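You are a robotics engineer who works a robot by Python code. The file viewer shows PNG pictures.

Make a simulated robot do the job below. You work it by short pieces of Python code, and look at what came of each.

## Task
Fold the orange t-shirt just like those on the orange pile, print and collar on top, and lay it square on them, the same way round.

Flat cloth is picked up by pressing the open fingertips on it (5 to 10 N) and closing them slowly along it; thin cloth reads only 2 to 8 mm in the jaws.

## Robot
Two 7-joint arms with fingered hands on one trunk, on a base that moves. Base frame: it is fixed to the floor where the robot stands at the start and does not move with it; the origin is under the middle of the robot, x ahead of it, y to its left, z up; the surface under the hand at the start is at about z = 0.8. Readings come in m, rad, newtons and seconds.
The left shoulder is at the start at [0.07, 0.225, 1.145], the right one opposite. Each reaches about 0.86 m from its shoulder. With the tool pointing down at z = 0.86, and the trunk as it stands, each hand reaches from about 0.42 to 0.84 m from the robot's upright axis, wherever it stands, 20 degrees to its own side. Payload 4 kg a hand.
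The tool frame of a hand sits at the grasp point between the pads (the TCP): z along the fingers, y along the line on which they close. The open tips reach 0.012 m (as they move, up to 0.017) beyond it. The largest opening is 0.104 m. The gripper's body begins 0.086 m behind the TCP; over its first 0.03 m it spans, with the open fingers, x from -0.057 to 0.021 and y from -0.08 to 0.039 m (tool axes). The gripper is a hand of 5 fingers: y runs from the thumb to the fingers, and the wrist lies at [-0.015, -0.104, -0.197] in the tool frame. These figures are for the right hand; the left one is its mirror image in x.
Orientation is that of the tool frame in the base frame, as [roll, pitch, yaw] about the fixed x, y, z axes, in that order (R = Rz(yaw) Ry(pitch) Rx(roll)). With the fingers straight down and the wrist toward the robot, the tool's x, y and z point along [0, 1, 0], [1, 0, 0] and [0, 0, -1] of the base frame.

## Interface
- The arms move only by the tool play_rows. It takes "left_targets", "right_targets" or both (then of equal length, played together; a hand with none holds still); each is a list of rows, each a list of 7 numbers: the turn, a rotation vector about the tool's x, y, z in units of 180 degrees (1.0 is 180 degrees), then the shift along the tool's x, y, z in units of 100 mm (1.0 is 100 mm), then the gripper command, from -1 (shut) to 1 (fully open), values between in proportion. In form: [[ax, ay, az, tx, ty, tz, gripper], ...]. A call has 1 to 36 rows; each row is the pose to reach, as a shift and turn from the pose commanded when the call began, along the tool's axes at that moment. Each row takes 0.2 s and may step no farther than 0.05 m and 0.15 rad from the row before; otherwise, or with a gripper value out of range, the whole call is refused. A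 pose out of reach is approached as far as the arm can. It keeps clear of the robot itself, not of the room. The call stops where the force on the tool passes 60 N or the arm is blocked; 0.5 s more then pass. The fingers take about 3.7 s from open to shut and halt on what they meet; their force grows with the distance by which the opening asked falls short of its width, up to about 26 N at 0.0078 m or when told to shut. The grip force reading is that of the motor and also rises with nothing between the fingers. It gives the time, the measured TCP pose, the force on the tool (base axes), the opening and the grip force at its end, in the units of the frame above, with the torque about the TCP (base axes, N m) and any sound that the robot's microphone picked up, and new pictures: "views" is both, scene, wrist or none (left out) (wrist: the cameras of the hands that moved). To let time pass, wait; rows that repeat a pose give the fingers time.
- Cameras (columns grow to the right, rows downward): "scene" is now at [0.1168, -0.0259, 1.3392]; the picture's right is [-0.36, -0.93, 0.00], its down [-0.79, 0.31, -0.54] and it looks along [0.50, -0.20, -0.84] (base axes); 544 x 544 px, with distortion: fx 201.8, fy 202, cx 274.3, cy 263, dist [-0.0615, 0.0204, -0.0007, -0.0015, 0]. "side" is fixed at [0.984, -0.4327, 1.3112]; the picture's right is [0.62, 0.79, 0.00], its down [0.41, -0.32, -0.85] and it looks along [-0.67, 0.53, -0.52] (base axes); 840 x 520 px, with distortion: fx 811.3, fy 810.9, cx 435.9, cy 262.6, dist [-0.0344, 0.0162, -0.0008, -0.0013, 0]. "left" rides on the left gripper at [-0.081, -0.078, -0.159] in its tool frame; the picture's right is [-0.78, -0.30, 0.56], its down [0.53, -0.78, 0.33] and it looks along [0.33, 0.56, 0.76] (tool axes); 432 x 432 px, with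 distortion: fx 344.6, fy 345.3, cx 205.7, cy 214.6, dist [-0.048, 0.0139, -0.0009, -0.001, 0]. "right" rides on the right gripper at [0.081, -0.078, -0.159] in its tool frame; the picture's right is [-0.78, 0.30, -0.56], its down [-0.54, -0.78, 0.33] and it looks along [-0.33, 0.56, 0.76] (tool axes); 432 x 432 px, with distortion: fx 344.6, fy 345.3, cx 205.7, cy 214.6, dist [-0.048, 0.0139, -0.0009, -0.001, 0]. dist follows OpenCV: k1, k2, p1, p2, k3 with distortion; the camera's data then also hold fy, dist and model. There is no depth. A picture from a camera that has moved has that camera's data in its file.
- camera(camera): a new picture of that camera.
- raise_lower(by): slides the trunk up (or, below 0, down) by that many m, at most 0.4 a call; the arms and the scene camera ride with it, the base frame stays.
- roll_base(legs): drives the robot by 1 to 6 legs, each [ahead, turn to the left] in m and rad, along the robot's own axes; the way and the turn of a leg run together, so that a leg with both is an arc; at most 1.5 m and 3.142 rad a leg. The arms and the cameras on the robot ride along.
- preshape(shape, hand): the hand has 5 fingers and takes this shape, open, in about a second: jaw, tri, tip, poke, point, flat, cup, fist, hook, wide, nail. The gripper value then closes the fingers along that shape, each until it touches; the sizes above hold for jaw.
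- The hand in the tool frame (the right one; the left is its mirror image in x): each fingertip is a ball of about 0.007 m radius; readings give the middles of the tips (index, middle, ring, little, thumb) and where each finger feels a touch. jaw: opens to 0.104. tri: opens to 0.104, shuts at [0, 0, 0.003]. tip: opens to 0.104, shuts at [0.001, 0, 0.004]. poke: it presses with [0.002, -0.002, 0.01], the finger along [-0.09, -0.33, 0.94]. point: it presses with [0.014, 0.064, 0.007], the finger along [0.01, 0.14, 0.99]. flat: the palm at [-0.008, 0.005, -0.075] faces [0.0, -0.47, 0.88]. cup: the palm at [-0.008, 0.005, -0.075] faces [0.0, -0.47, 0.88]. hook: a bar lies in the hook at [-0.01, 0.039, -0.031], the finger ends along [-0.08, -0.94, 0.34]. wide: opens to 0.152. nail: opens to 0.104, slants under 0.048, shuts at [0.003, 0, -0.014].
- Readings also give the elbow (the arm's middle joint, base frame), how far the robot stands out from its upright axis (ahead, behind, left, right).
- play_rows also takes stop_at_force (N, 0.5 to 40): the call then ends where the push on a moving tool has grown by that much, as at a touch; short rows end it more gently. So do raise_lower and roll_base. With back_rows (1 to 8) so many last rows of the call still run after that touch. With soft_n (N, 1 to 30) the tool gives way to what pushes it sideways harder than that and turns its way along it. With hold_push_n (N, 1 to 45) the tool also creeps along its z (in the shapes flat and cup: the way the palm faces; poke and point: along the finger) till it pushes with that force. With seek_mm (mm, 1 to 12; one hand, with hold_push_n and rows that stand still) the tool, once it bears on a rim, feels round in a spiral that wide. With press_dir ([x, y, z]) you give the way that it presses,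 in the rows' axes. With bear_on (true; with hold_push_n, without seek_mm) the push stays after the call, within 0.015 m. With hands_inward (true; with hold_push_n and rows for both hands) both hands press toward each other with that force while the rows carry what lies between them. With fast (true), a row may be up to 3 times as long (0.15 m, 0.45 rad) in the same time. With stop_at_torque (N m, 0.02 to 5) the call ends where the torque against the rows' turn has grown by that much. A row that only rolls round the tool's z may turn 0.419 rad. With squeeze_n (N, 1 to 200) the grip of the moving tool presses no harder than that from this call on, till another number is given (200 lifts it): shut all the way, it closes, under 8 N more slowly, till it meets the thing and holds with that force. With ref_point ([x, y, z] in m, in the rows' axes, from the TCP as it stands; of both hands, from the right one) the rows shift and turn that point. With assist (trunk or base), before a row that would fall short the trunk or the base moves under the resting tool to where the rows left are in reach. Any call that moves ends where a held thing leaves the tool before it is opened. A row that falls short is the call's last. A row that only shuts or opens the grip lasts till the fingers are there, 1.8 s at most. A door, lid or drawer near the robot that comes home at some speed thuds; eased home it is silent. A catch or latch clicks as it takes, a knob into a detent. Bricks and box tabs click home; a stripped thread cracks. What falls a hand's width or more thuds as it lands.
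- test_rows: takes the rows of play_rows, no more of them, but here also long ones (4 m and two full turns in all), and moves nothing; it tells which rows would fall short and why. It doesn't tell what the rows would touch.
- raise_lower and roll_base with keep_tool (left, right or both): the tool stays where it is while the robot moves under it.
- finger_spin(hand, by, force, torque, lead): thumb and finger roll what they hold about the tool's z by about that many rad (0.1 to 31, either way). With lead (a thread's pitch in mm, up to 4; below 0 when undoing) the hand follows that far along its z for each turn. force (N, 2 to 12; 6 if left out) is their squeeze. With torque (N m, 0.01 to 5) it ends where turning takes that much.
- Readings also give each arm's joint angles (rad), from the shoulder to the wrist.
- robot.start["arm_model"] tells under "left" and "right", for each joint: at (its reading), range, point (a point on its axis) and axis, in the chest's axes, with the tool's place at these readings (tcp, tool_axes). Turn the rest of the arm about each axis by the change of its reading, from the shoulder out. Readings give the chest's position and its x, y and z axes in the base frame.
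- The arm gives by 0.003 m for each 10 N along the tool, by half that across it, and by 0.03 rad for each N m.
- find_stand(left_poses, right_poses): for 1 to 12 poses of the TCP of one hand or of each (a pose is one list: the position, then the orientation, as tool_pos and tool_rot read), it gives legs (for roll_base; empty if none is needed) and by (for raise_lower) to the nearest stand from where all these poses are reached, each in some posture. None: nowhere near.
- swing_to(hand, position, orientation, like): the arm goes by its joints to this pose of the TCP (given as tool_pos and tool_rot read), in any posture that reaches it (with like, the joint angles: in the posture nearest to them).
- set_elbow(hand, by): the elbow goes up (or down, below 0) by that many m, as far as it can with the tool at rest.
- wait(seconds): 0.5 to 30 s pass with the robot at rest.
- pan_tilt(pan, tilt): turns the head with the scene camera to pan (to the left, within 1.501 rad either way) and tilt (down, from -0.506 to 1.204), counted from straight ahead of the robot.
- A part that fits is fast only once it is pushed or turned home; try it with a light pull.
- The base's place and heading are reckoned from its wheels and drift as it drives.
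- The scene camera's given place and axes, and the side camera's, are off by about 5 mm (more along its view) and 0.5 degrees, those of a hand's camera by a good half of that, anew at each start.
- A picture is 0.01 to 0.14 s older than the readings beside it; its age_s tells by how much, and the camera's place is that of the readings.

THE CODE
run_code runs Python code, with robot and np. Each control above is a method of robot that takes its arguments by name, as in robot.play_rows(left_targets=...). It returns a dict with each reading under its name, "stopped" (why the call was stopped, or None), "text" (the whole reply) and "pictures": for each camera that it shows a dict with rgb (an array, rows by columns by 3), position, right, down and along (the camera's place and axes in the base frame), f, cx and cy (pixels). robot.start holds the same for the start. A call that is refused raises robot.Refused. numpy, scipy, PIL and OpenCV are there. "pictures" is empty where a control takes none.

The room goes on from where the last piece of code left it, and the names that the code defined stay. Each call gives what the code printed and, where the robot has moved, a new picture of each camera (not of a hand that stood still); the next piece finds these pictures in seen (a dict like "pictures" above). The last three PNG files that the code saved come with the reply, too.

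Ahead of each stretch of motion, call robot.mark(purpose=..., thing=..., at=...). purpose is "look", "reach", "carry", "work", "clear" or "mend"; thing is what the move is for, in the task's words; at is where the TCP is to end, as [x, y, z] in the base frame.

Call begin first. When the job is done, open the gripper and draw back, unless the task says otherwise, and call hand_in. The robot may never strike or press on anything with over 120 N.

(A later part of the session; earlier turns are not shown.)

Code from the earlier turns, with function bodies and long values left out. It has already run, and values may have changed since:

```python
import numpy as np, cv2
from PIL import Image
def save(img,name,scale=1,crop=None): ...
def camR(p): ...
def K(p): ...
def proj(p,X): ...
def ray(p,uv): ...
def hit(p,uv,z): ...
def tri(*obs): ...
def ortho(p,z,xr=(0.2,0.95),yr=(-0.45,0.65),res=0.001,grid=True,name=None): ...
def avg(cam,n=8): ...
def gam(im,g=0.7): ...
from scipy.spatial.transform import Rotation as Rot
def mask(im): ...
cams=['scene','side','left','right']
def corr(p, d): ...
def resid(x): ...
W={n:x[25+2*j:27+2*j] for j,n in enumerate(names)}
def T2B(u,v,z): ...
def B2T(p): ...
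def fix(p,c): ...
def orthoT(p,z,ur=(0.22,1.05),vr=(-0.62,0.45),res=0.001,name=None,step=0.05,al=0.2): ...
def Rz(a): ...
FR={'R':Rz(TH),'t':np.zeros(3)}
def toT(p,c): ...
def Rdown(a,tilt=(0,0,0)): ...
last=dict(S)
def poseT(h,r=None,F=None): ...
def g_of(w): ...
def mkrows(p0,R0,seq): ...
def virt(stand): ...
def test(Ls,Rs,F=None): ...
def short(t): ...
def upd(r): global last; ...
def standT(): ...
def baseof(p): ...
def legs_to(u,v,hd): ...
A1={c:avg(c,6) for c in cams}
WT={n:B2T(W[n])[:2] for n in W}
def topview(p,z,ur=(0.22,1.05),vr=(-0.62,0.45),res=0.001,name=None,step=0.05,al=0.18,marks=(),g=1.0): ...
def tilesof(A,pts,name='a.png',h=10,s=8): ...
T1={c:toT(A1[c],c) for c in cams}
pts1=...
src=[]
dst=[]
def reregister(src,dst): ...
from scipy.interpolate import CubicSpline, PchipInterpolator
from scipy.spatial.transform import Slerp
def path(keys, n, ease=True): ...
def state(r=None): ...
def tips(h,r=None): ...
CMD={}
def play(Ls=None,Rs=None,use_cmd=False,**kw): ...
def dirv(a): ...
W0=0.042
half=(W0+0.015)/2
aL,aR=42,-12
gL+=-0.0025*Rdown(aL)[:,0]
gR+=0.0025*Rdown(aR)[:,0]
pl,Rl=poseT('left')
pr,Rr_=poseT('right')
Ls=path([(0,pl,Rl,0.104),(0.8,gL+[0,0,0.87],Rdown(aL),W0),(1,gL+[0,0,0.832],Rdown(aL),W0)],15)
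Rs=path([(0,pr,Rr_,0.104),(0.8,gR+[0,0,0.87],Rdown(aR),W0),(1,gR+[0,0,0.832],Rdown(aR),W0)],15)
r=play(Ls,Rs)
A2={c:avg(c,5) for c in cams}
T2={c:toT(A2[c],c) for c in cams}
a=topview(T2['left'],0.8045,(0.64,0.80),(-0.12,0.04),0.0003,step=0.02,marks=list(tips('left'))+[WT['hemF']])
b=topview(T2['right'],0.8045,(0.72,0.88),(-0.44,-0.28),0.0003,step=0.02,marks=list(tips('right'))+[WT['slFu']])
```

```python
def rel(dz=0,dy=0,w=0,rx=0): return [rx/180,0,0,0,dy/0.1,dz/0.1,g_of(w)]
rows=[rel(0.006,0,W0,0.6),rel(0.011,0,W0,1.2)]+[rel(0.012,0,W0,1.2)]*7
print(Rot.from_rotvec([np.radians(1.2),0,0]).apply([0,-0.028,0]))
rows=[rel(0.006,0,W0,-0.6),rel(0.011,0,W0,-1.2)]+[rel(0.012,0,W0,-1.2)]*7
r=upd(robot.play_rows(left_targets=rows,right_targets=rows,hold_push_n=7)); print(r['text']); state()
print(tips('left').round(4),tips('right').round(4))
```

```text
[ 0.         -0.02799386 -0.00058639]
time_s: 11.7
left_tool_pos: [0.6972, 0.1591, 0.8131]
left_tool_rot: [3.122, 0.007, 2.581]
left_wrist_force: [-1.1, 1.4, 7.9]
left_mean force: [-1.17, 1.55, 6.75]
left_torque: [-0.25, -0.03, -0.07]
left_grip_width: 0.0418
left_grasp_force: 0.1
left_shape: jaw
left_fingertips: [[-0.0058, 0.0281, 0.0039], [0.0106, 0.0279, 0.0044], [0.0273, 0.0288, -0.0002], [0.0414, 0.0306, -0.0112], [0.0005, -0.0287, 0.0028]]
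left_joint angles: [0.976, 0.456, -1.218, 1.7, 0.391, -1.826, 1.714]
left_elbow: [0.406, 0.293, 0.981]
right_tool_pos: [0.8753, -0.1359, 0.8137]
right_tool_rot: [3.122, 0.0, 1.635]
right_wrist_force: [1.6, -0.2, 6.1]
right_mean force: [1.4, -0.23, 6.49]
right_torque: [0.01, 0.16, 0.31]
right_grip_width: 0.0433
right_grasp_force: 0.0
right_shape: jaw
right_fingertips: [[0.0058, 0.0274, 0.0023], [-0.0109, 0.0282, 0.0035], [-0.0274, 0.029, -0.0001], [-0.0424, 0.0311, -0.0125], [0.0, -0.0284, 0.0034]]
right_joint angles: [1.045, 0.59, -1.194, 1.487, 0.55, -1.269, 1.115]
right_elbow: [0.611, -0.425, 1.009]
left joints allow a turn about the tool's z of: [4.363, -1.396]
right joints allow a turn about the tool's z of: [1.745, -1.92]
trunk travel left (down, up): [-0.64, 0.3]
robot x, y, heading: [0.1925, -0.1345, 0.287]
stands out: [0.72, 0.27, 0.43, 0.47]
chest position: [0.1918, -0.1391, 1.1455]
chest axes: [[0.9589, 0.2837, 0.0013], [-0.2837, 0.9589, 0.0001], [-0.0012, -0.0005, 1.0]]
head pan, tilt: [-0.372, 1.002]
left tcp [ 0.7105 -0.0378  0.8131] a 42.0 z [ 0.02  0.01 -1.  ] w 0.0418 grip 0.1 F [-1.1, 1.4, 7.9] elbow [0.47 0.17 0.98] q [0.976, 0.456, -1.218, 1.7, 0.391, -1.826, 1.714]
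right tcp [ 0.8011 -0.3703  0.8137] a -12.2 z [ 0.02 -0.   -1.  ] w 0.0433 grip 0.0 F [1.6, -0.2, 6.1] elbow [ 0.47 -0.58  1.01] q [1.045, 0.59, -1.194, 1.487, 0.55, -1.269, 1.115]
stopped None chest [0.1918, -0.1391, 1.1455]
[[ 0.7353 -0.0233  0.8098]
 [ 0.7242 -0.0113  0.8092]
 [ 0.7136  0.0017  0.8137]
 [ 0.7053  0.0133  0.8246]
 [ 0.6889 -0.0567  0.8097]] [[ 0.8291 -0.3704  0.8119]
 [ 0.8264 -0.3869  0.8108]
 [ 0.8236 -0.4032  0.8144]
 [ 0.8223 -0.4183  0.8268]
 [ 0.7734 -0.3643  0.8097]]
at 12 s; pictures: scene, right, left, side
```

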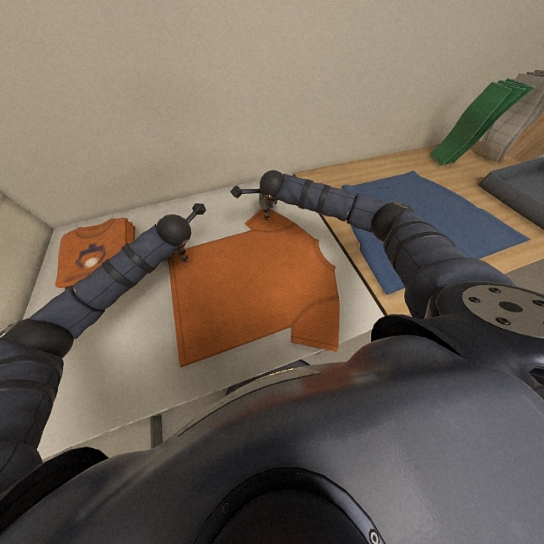

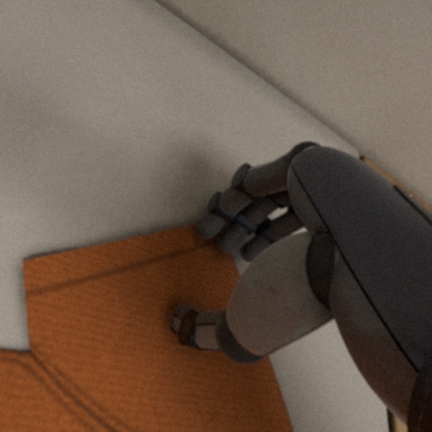

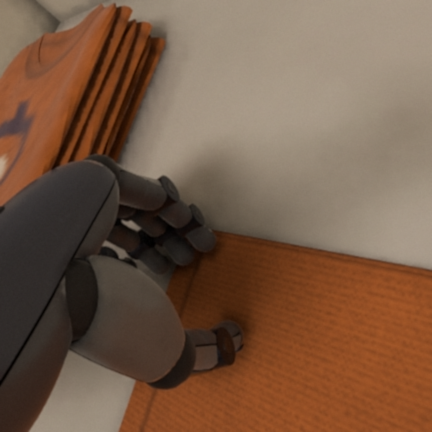

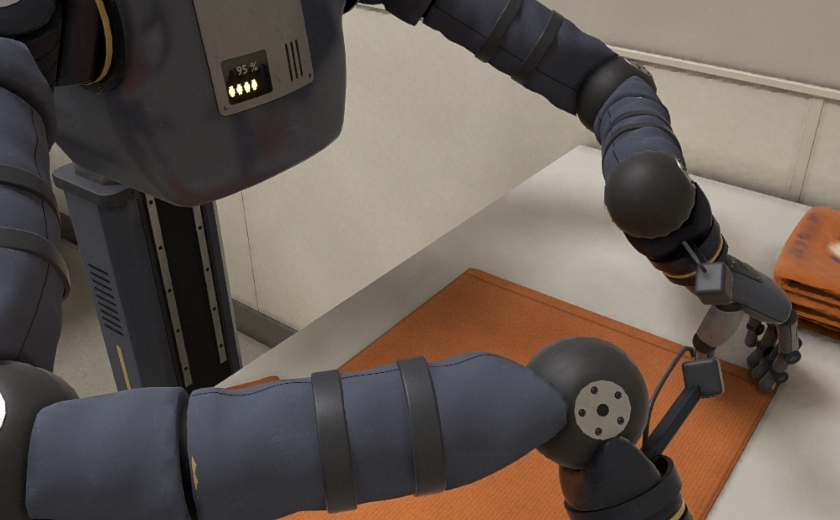

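```python
def pinch_rows(w0,side=-1,n=11,hold=4,frac=1.0):
    rows=[]
    for i in range(1,n+1):
        w=w0*(1-i/n); rows.append(rel(0,side*frac*(w0-max(w,0.005))/2,w))
    return rows+[rows[-1]]*hold
rows=pinch_rows(W0)
robot.mark(purpose='work',thing='orange t-shirt, pinch far hem corner and far sleeve',at=baseof([0.783,-0.366,0.813]))
r=upd(robot.play_rows(left_targets=rows,right_targets=rows,hold_push_n=7)); print(r['text']); state()
print(tips('left').round(4),tips('right').round(4))
def look(n=3,cs=('scene','side','left','right')):
    global A,T
    A={c:avg(c,n) for c in cs}; T={c:toT(A[c],c) for c in cs}
def zoom(c,X,h=60,s=4,g=0.75):
    uv=proj(T[c],X)[0]; t=cv2.getRectSubPix(gam(T[c]['rgb'],g),(2*h,2*h),(float(uv[0]),float(uv[1])))
    return cv2.resize(t,(480,480),interpolation=cv2.INTER_CUBIC)
look()
Image.fromarray(np.hstack([zoom('left',poseT('left')[0],80),zoom('right',poseT('right')[0],80),zoom('side',poseT('left')[0],70)])).save('a.png')
```

```text
time_s: 15.3
left_tool_pos: [0.6881, 0.1438, 0.8118]
left_tool_rot: [3.115, 0.011, 2.581]
left_wrist_force: [4.9, 23.0, 0.7]
left_mean force: [-1.01, 2.94, 7.71]
left_torque: [-0.01, -0.24, -0.11]
left_grip_width: 0.0042
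left_grasp_force: 26.2
left_shape: jaw
left_fingertips: [[-0.0049, 0.0116, 0.0037], [0.0113, 0.0073, 0.002], [0.0274, 0.0053, -0.0001], [0.0439, 0.0066, -0.0126], [0.0002, -0.0014, 0.0002]]
left_joint angles: [0.96, 0.436, -1.227, 1.735, 0.368, -1.862, 1.745]
left_elbow: [0.406, 0.287, 0.975]
right_tool_pos: [0.8565, -0.1367, 0.8126]
right_tool_rot: [3.114, -0.002, 1.637]
right_wrist_force: [0.0, 0.0, 8.4]
right_mean force: [1.08, -0.55, 7.88]
right_torque: [0.27, -0.01, 0.17]
right_grip_width: 0.0008
right_grasp_force: 25.6
right_shape: jaw
right_fingertips: [[0.0044, 0.0075, 0.0043], [-0.0111, 0.0045, 0.0027], [-0.0263, 0.0031, 0.0012], [-0.0426, 0.0047, -0.0124], [-0.002, 0.0052, -0.0015]]
right_joint angles: [1.018, 0.618, -1.194, 1.573, 0.522, -1.299, 1.159]
right_elbow: [0.606, -0.435, 1.005]
left joints allow a turn about the tool's z of: [4.363, -1.396]
right joints allow a turn about the tool's z of: [1.92, -2.269]
trunk travel left (down, up): [-0.64, 0.3]
robot x, y, heading: [0.1925, -0.1345, 0.287]
stands out: [0.68, 0.27, 0.42, 0.48]
chest position: [0.1914, -0.1391, 1.1455]
chest axes: [[0.9589, 0.2836, 0.0016], [-0.2836, 0.9589, 0.0], [-0.0016, -0.0005, 1.0]]
head pan, tilt: [-0.372, 1.002]
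left tcp [ 0.6975 -0.0501  0.8118] a 42.0 z [ 0.03  0.01 -1.  ] w 0.0042 grip 26.2 F [4.9, 23.0, 0.7] elbow [0.47 0.16 0.98] q [0.96, 0.436, -1.227, 1.735, 0.368, -1.862, 1.745]
right tcp [ 0.7828 -0.3659  0.8126] a -12.1 z [ 0.03 -0.   -1.  ] w 0.0008 grip 25.6 F [0.0, 0.0, 8.4] elbow [ 0.46 -0.58  1.  ] q [1.018, 0.618, -1.194, 1.573, 0.522, -1.299, 1.159]
stopped None chest [0.1914, -0.1391, 1.1455]
[[ 0.7095 -0.0459  0.8085]
 [ 0.6954 -0.0368  0.8099]
 [ 0.6831 -0.0262  0.8117]
 [ 0.6727 -0.0132  0.8241]
 [ 0.6963 -0.0509  0.8116]] [[ 0.7911 -0.3632  0.8085]
 [ 0.7849 -0.3777  0.81  ]
 [ 0.7803 -0.3923  0.8114]
 [ 0.7781 -0.4085  0.825 ]
 [ 0.7874 -0.369   0.8142]]
at 16 s; pictures: scene, right, left, side, a.png
```

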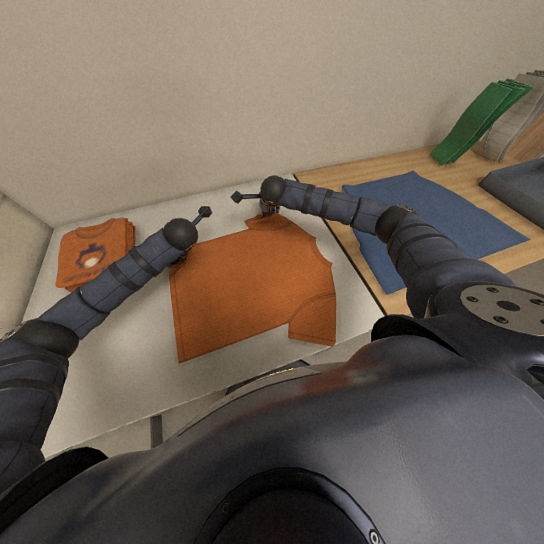

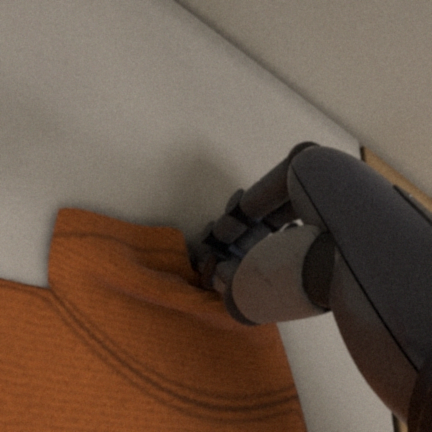

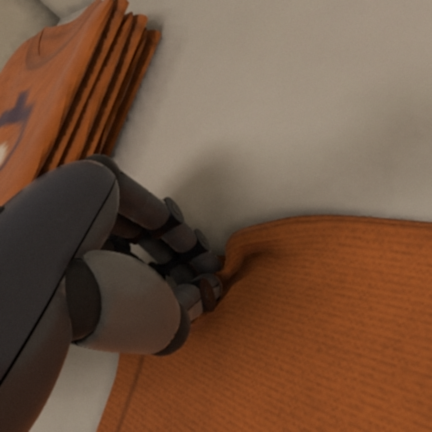

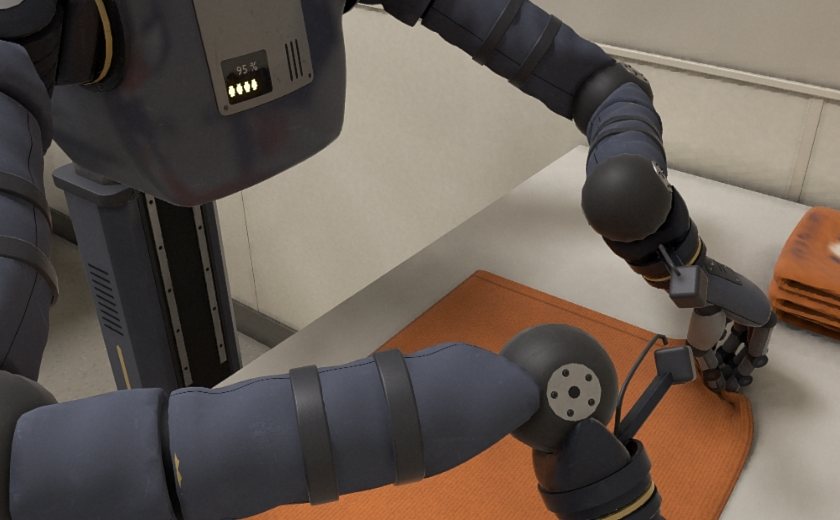

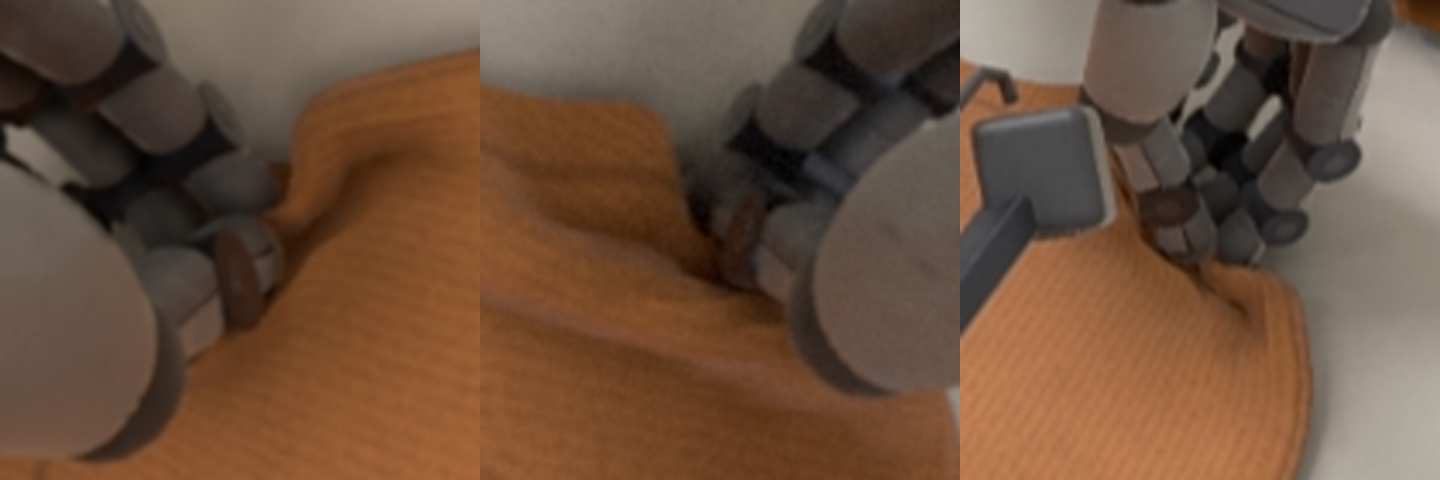

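```python
topview(T['scene'],0.803,(0.25,0.9),(-0.56,0.1),0.0007,name='a.png',marks=WT.values())
pl,Rl=poseT('left'); pr,Rr_=poseT('right')
Ls=path([(0,pl,Rl,0),(1,pl+[-0.004,0.003,0.03],Rdown(aL,(0,-5,0)),0)],6)
Rs=path([(0,pr,Rr_,0),(1,pr+[-0.006,-0.002,0.05],Rdown(aR,(0,-5,0)),0)],6)
robot.mark(purpose='work',thing='orange t-shirt, fold the far side in',at=baseof([0.55,-0.366,0.84]))
r=play(Ls,Rs); print(r['left_fingertips'],r['right_fingertips'])
look()
Image.fromarray(np.hstack([zoom('left',poseT('left')[0],80),zoom('right',poseT('right')[0],80),zoom('side',poseT('left')[0],70)])).save('b.png')
```

```text
left tcp [ 0.6943 -0.0479  0.8306] a 42.0 z [ 0.06  0.01 -1.  ] w 0.0008 grip 25.6 F [-2.0, -0.5, 0.7] elbow [0.47 0.17 0.98] q [0.969, 0.457, -1.211, 1.803, 0.36, -1.901, 1.754]
right tcp [ 0.7788 -0.369   0.8468] a -12.2 z [ 0.07 -0.   -1.  ] w 0.0004 grip 25.8 F [0.8, 0.3, -0.8] elbow [ 0.46 -0.6   1.01] q [1.038, 0.658, -1.161, 1.669, 0.52, -1.353, 1.171]
stopped stopped in row 5 (right hand): the held thing left the tool; the commanded pose is now the measured one chest [0.1929, -0.1387, 1.1454]
[[-0.0016, 0.0115, 0.005], [0.0108, 0.0089, 0.005], [0.0274, 0.0037, 0.0], [0.0436, 0.0053, -0.0117], [0.0014, 0.0021, -0.0009]] [[0.007, 0.0063, 0.004], [-0.0111, 0.0045, 0.0027], [-0.0267, 0.0019, 0.0014], [-0.0429, 0.0037, -0.0123], [0.0006, 0.0064, -0.0031]]
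at 17 s; pictures: scene, right, left, side, a.png, b.png
```

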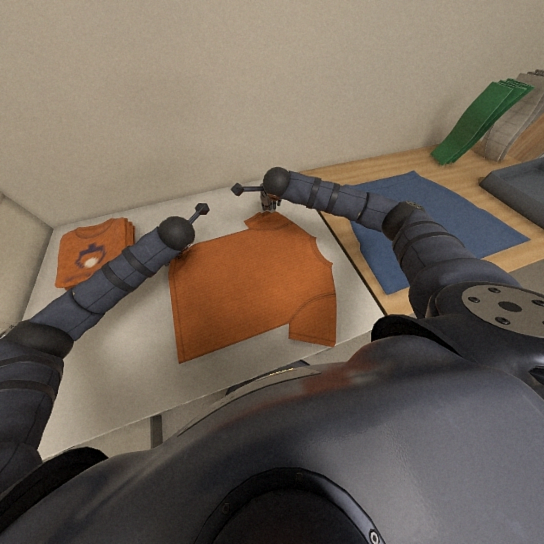

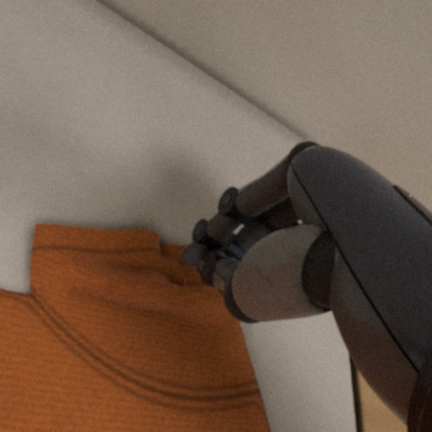

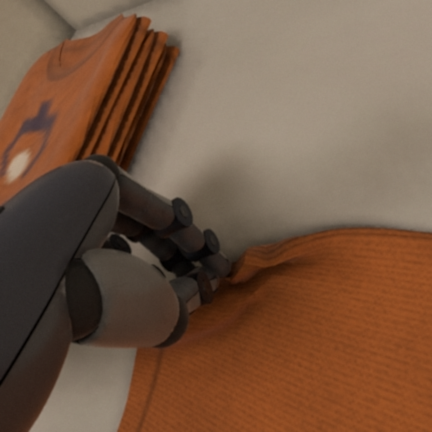

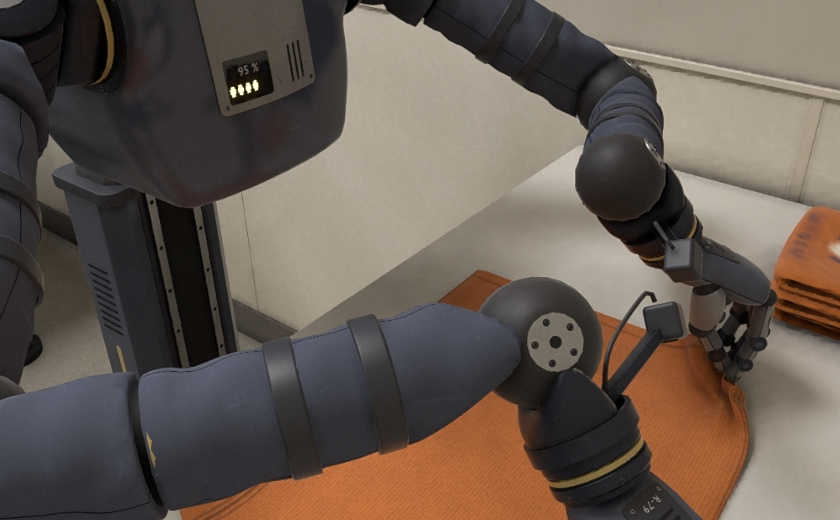

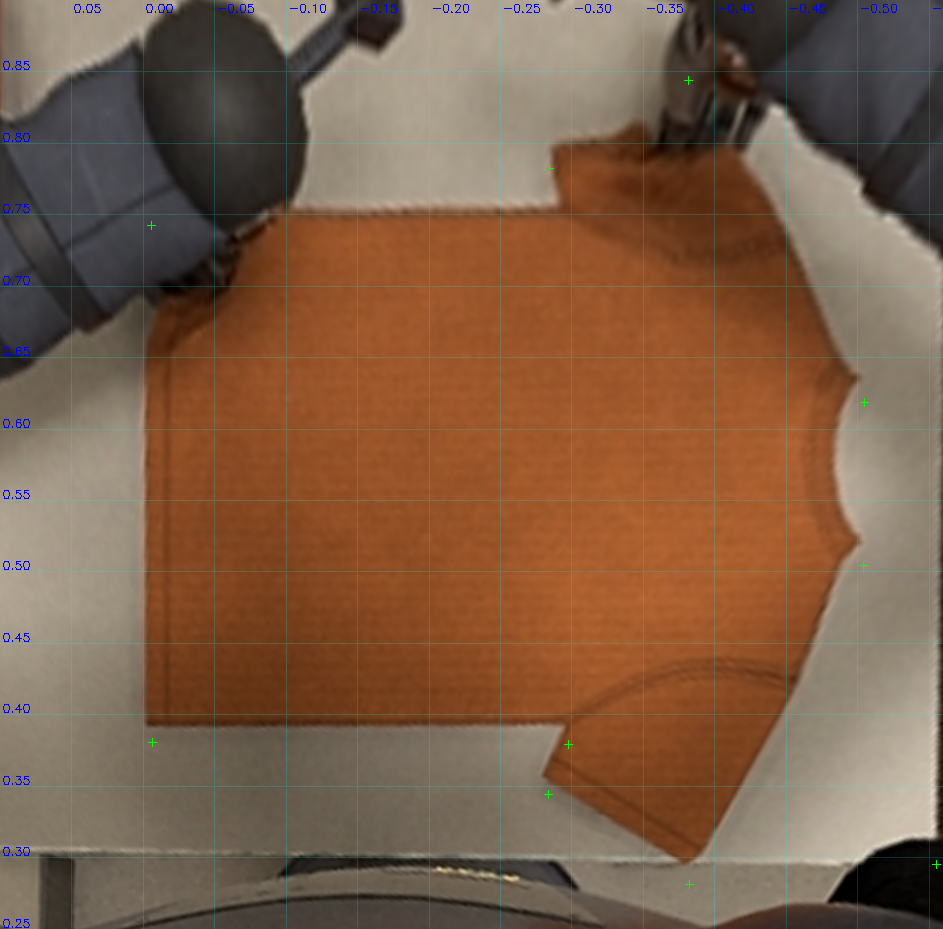

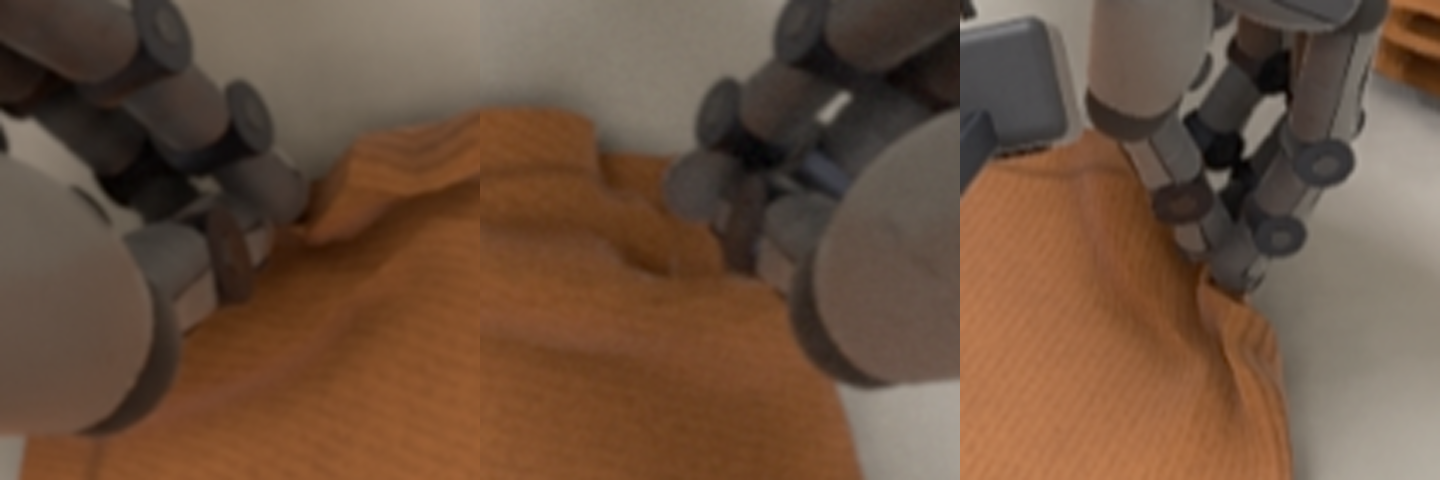

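```python
print(r['text'])
look(8)
save(gam(A['right']['rgb'],0.6),'a.png',4,(0,170,280,420))
save(gam(A['left']['rgb'],0.6),'b.png',4,(110,180,390,430))
save(gam(A['side']['rgb'],0.7),'c.png',6,(640,310,800,490))
print(tips('left').round(4),tips('right').round(4))
```

```text
time_s: 16.8
left_tool_pos: [0.6844, 0.145, 0.8306]
left_tool_rot: [3.093, 0.035, 2.58]
left_wrist_force: [-2.0, -0.5, 0.7]
left_torque: [0.2, -0.24, -0.01]
left_grip_width: 0.0008
left_grasp_force: 25.6
left_shape: jaw
left_fingertips: [[-0.0016, 0.0115, 0.005], [0.0108, 0.0089, 0.005], [0.0274, 0.0037, 0.0], [0.0436, 0.0053, -0.0117], [0.0014, 0.0021, -0.0009]]
left_joint angles: [0.969, 0.457, -1.211, 1.803, 0.36, -1.901, 1.754]
left_elbow: [0.404, 0.293, 0.979]
right_tool_pos: [0.8535, -0.1407, 0.8468]
right_tool_rot: [3.073, -0.014, 1.636]
right_wrist_force: [0.8, 0.3, -0.8]
right_torque: [-0.02, 0.0, 0.1]
right_grip_width: 0.0004
right_grasp_force: 25.8
right_shape: jaw
right_fingertips: [[0.007, 0.0063, 0.004], [-0.0111, 0.0045, 0.0027], [-0.0267, 0.0019, 0.0014], [-0.0429, 0.0037, -0.0123], [0.0006, 0.0064, -0.0031]]
right_joint angles: [1.038, 0.658, -1.161, 1.669, 0.52, -1.353, 1.171]
right_elbow: [0.606, -0.447, 1.014]
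left joints allow a turn about the tool's z of: [4.538, -1.222]
right joints allow a turn about the tool's z of: [2.269, -2.443]
trunk travel left (down, up): [-0.64, 0.3]
robot x, y, heading: [0.1925, -0.1345, 0.287]
stands out: [0.68, 0.27, 0.42, 0.49]
chest position: [0.1929, -0.1387, 1.1454]
chest axes: [[0.9589, 0.2837, 0.0001], [-0.2837, 0.9589, 0.0001], [-0.0001, -0.0001, 1.0]]
head pan, tilt: [-0.372, 1.002]
stopped in row 5 (right hand): the held thing left the tool; the commanded pose is now the measured one
[[ 0.7042 -0.0414  0.8262]
 [ 0.694  -0.0339  0.8257]
 [ 0.6787 -0.0251  0.8298]
 [ 0.6684 -0.012   0.841 ]
 [ 0.6949 -0.0455  0.8316]] [[ 0.7867 -0.3634  0.8433]
 [ 0.781  -0.3808  0.8443]
 [ 0.7751 -0.3955  0.8452]
 [ 0.7725 -0.4117  0.8587]
 [ 0.7849 -0.3697  0.8503]]
at 17 s; pictures: a.png, b.png, c.png
```

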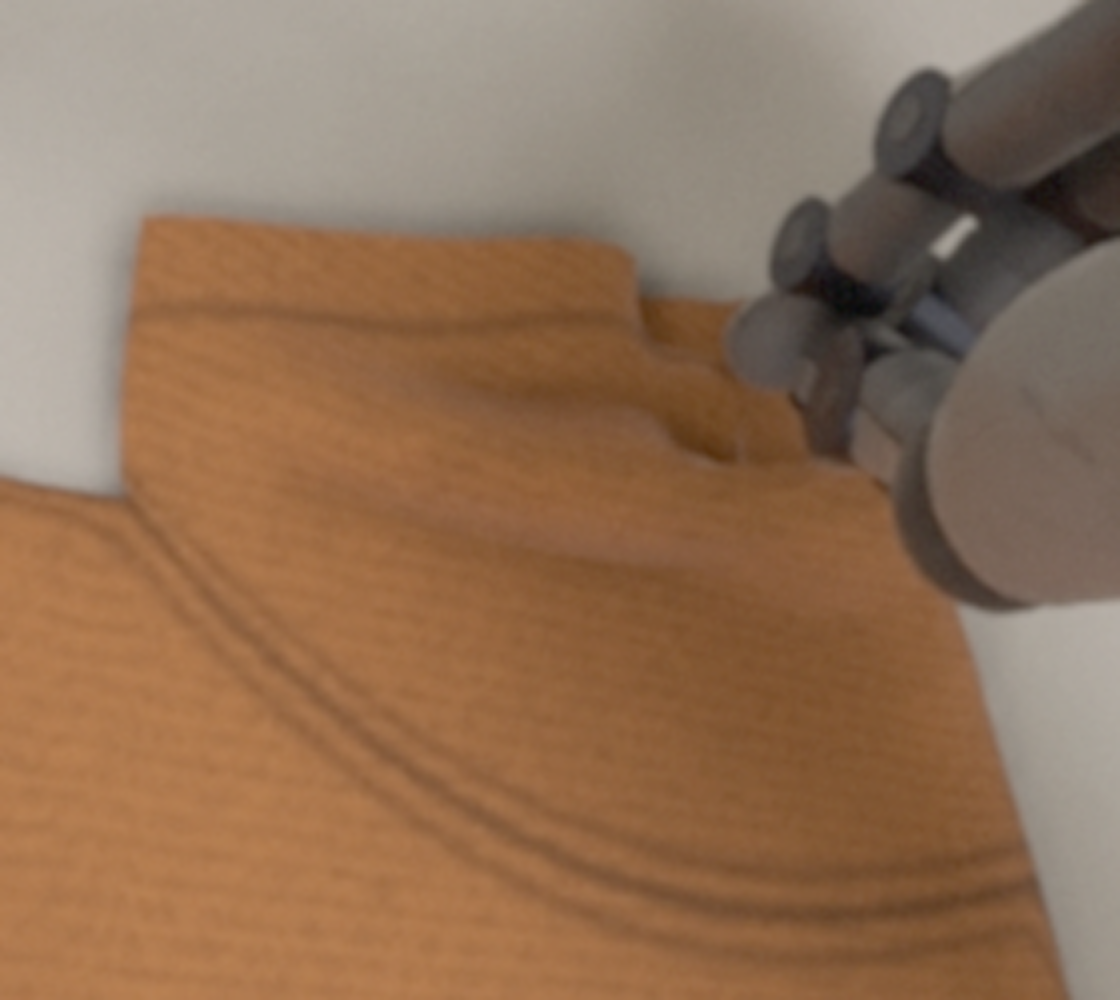

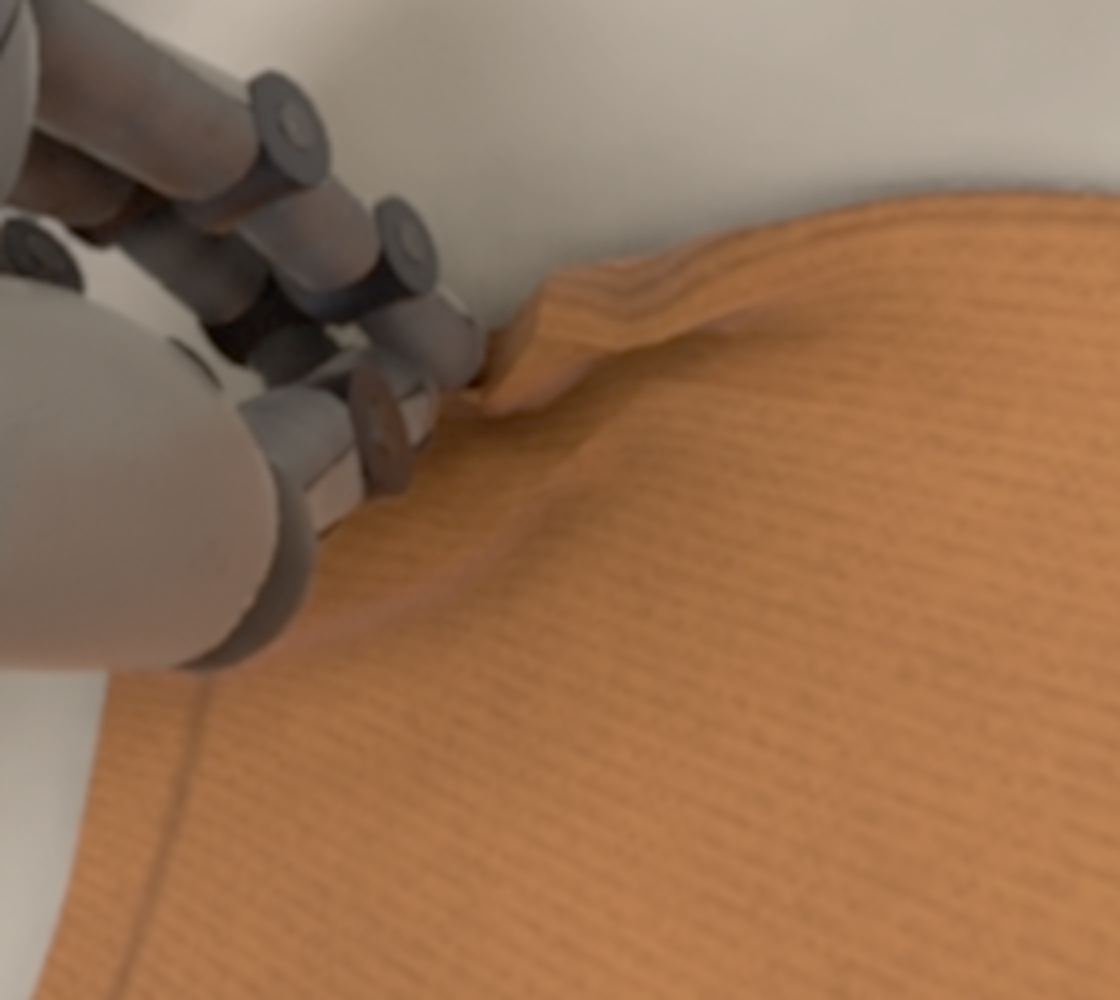

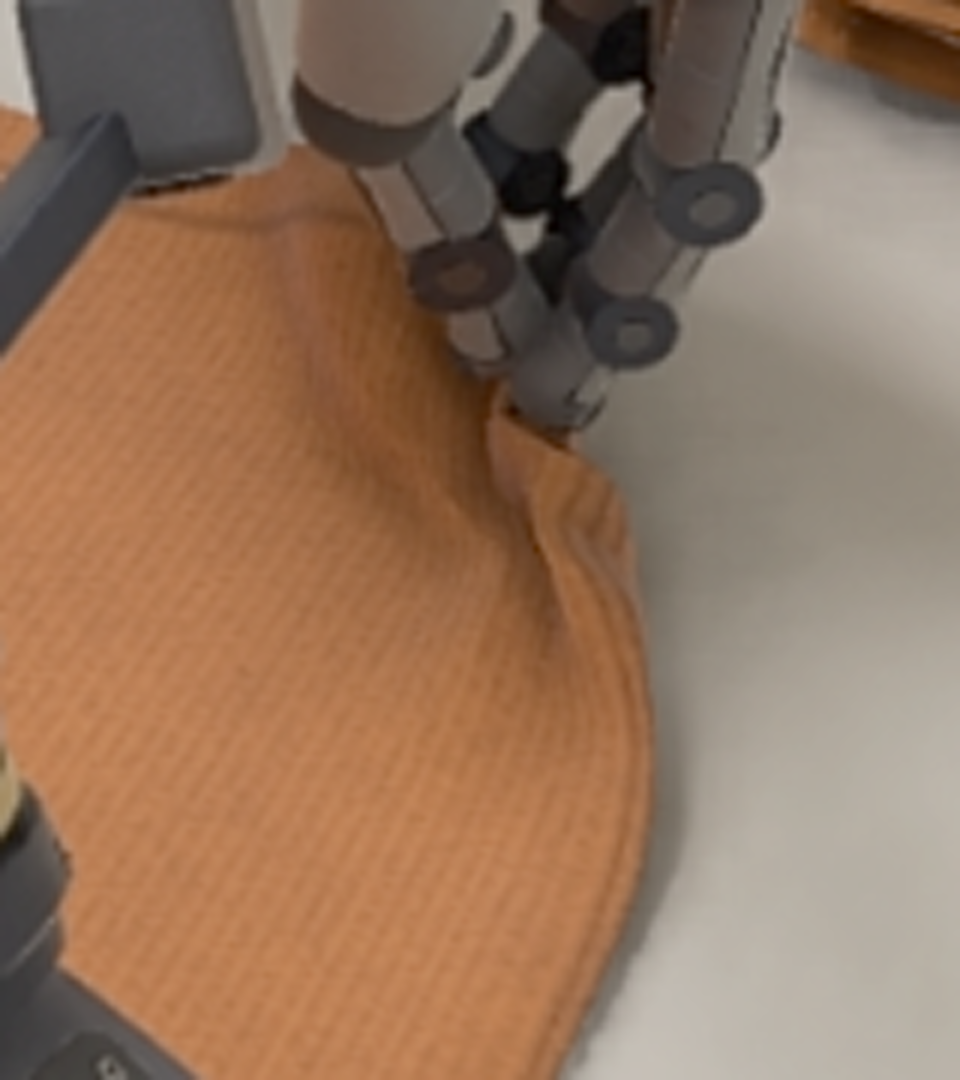

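```python
print('pleat corner',tri((T['left'],(231.2,282.5)),(T['side'],(722,378.3))))
print('edge knee',tri((T['left'],(110+548/4,180+275/4)),(T['side'],(640+610/6,310+478/6))))
print('index tip',tri((T['left'],(110+445/4,180+345/4)),(T['side'],(640+555/6,310+385/6))))
a=topview(T['left'],0.808,(0.62,0.80),(-0.16,0.02),0.0003,step=0.02,marks=list(tips('left')),g=0.7)
b=topview(T['side'],0.808,(0.62,0.80),(-0.16,0.02),0.0003,step=0.02,marks=list(tips('left')),g=0.7)
Image.fromarray(np.hstack([a[:598],b[:598]])).save('a.png')
a=topview(T['right'],0.806,(0.68,0.86),(-0.45,-0.27),0.0003,step=0.02,marks=list(tips('right')),g=0.7)
b=topview(T['scene'],0.806,(0.68,0.86),(-0.45,-0.27),0.0003,step=0.02,marks=list(tips('right')),g=0.7)
Image.fromarray(np.hstack([a[:598],b[:598]])).save('b.png')
```

```text
pleat corner (array([ 0.6988, -0.0584,  0.8249]), array([0.0007, 0.0007]))
edge knee (array([ 0.7191, -0.0606,  0.8229]), array([0.0001, 0.0001]))
index tip (array([ 0.7056, -0.0505,  0.8277]), array([0.0006, 0.0006]))
at 17 s; pictures: a.png, b.png
```

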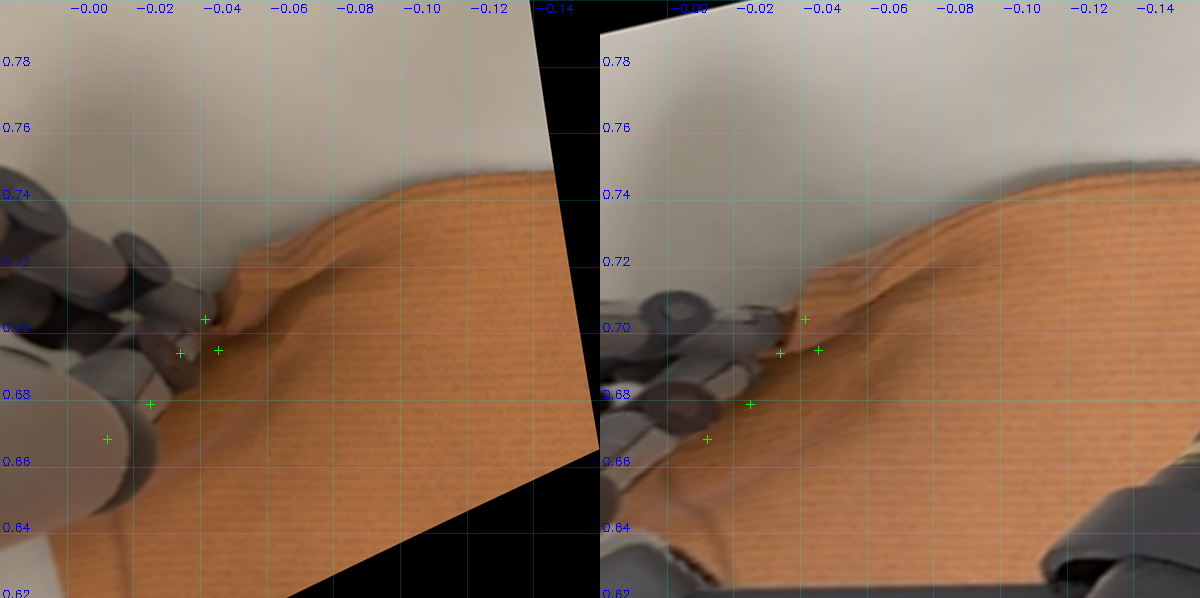

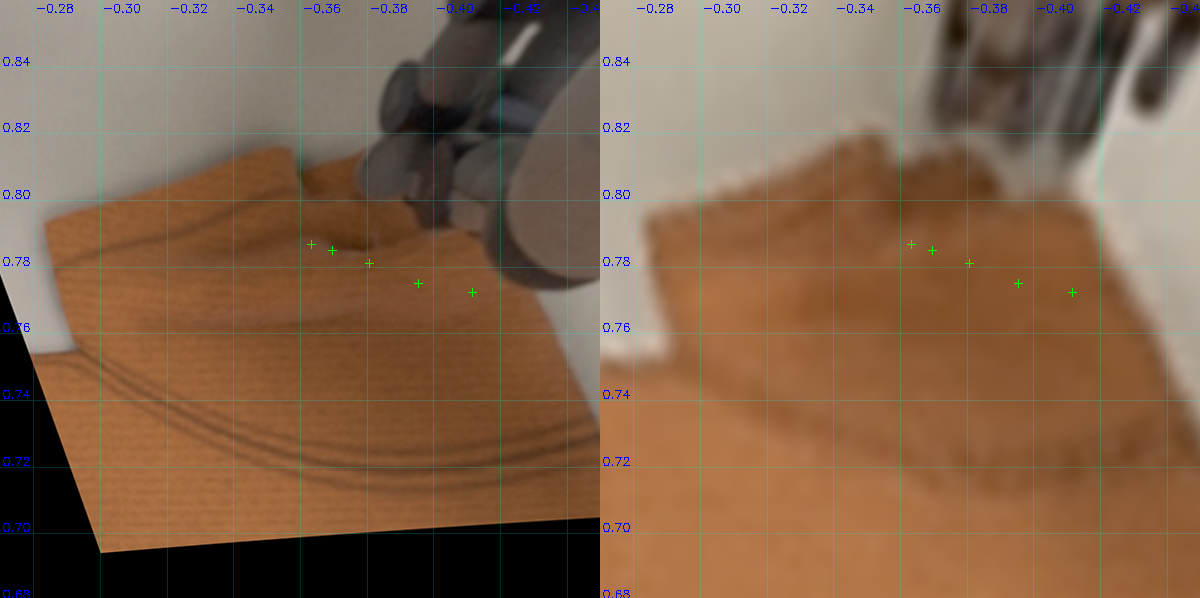

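```python
W1=0.042
aR=-6
def Rpinch(a,bias=2.0): return Rdown(a)@Rot.from_rotvec([np.radians(-bias),0,0]).as_matrix()
gR=np.array([0.781,-0.366,0])
pr,Rr_=poseT('right')
Rs=path([(0,pr,Rr_,0),(0.65,gR+[0,0,0.843],Rpinch(aR),W1),(1,gR+[0,0,0.822],Rpinch(aR),W1)],12,ease=False)
robot.mark(purpose='mend',thing='orange t-shirt, far sleeve',at=baseof(gR+[0,0,0.813]))
r=play(None,Rs)
r=upd(robot.play_rows(right_targets=[rel(0.003,0,W1)]*6,hold_push_n=7)); state(); print(tips('right').round(4)); print(r['right_fingertips'])
look(4,('right','scene'))
save(gam(A['right']['rgb'],0.6),'a.png',3,(0,150,300,420))
```

```text
left tcp [ 0.6944 -0.0479  0.8304] a 42.0 z [ 0.06  0.01 -1.  ] w 0.0 grip 25.8 F [-2.6, -0.3, 1.5] elbow [0.47 0.17 0.98] q [0.969, 0.457, -1.211, 1.801, 0.36, -1.901, 1.754]
right tcp [ 0.7812 -0.3664  0.8218] a -5.9 z [ 0.04 -0.   -1.  ] w 0.0422 grip 0.2 F [1.7, -0.6, 0.6] elbow [ 0.45 -0.6   1.01] q [1.014, 0.656, -1.171, 1.613, 0.56, -1.248, 1.052]
stopped None chest [0.1933, -0.1386, 1.1454]
left tcp [ 0.6938 -0.0479  0.8307] a 42.0 z [ 0.06  0.01 -1.  ] w 0.0 grip 25.5 F [-2.5, -0.4, 1.8] elbow [0.47 0.17 0.98] q [0.969, 0.457, -1.211, 1.801, 0.36, -1.901, 1.754]
right tcp [ 0.7815 -0.3657  0.8145] a -5.9 z [ 0.03 -0.   -1.  ] w 0.0418 grip 0.0 F [1.2, -1.2, 7.2] elbow [ 0.45 -0.59  1.  ] q [1.004, 0.648, -1.173, 1.595, 0.552, -1.234, 1.052]
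stopped None chest [0.1925, -0.1387, 1.1455]
[[ 0.8104 -0.3629  0.8107]
 [ 0.8082 -0.3793  0.8111]
 [ 0.8063 -0.3956  0.8156]
 [ 0.8077 -0.4113  0.8278]
 [ 0.7536 -0.3632  0.8103]]
[[0.0057, 0.0283, 0.0048], [-0.0108, 0.0278, 0.0043], [-0.0272, 0.0278, -0.0002], [-0.0427, 0.0312, -0.0123], [-0.0004, -0.0281, 0.0032]]
at 22 s; pictures: scene, right, side, a.png
```

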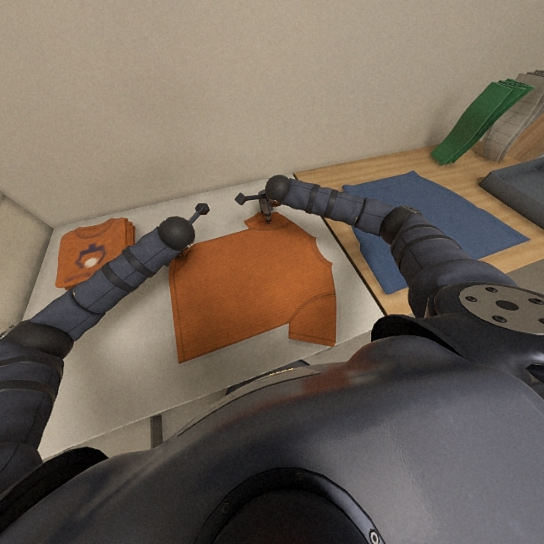

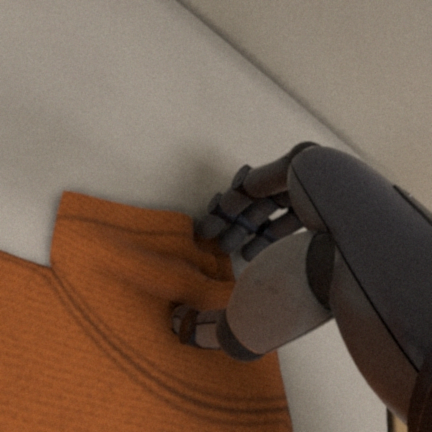

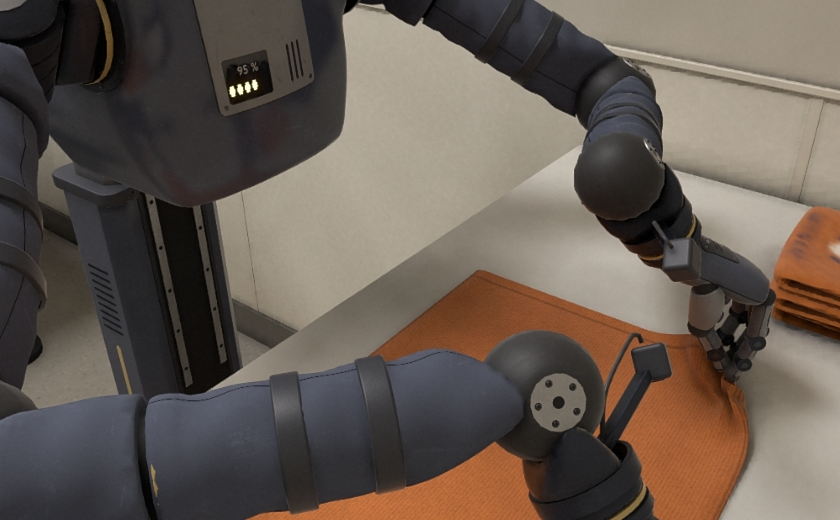

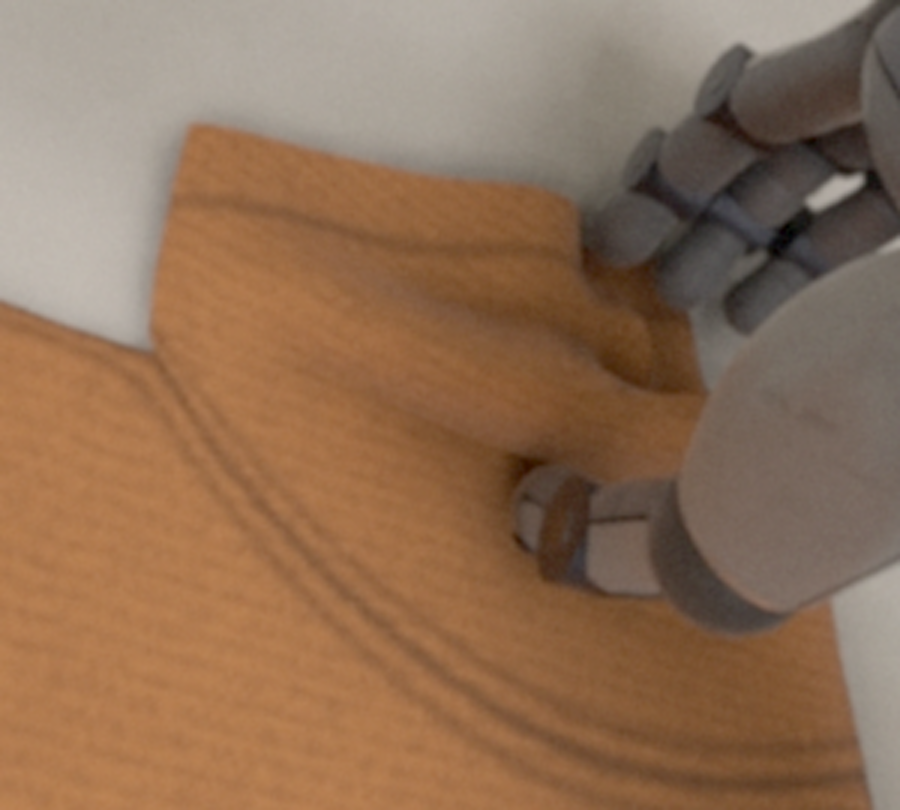

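```python
rows=[rel(0,-(W1-w)/2,w) for w in np.linspace(W1,0.009,10)[1:]]
r=upd(robot.play_rows(right_targets=rows,hold_push_n=7,squeeze_n=10)); state(); print(r['right_fingertips']); print([l for l in r['text'].split('\n') if 'touch' in l or 'feel' in l])
look(4,('right','scene','left'))
save(gam(A['right']['rgb'],0.6),'a.png',4,(60,170,300,390))
save(gam(A['left']['rgb'],0.6),'b.png',4,(110,180,350,400))
```

```text
left tcp [ 0.694  -0.0478  0.8306] a 42.0 z [ 0.06  0.01 -1.  ] w 0.0 grip 25.9 F [-2.4, -0.2, 1.1] elbow [0.47 0.17 0.98] q [0.969, 0.457, -1.211, 1.801, 0.36, -1.901, 1.754]
right tcp [ 0.7662 -0.3635  0.8114] a -5.9 z [ 0.04 -0.   -1.  ] w 0.0144 grip 10.1 F [3.7, -0.1, 6.6] elbow [ 0.45 -0.6   1.  ] q [0.976, 0.672, -1.175, 1.663, 0.522, -1.253, 1.091]
stopped None chest [0.1927, -0.1386, 1.1455]
[[0.0063, 0.0124, 0.0033], [-0.0111, 0.0121, 0.0018], [-0.0265, 0.0103, 0.0002], [-0.0435, 0.0117, -0.0118], [0.0001, -0.0048, -0.0001]]
[]
at 24 s; pictures: scene, right, side, a.png, b.png
```

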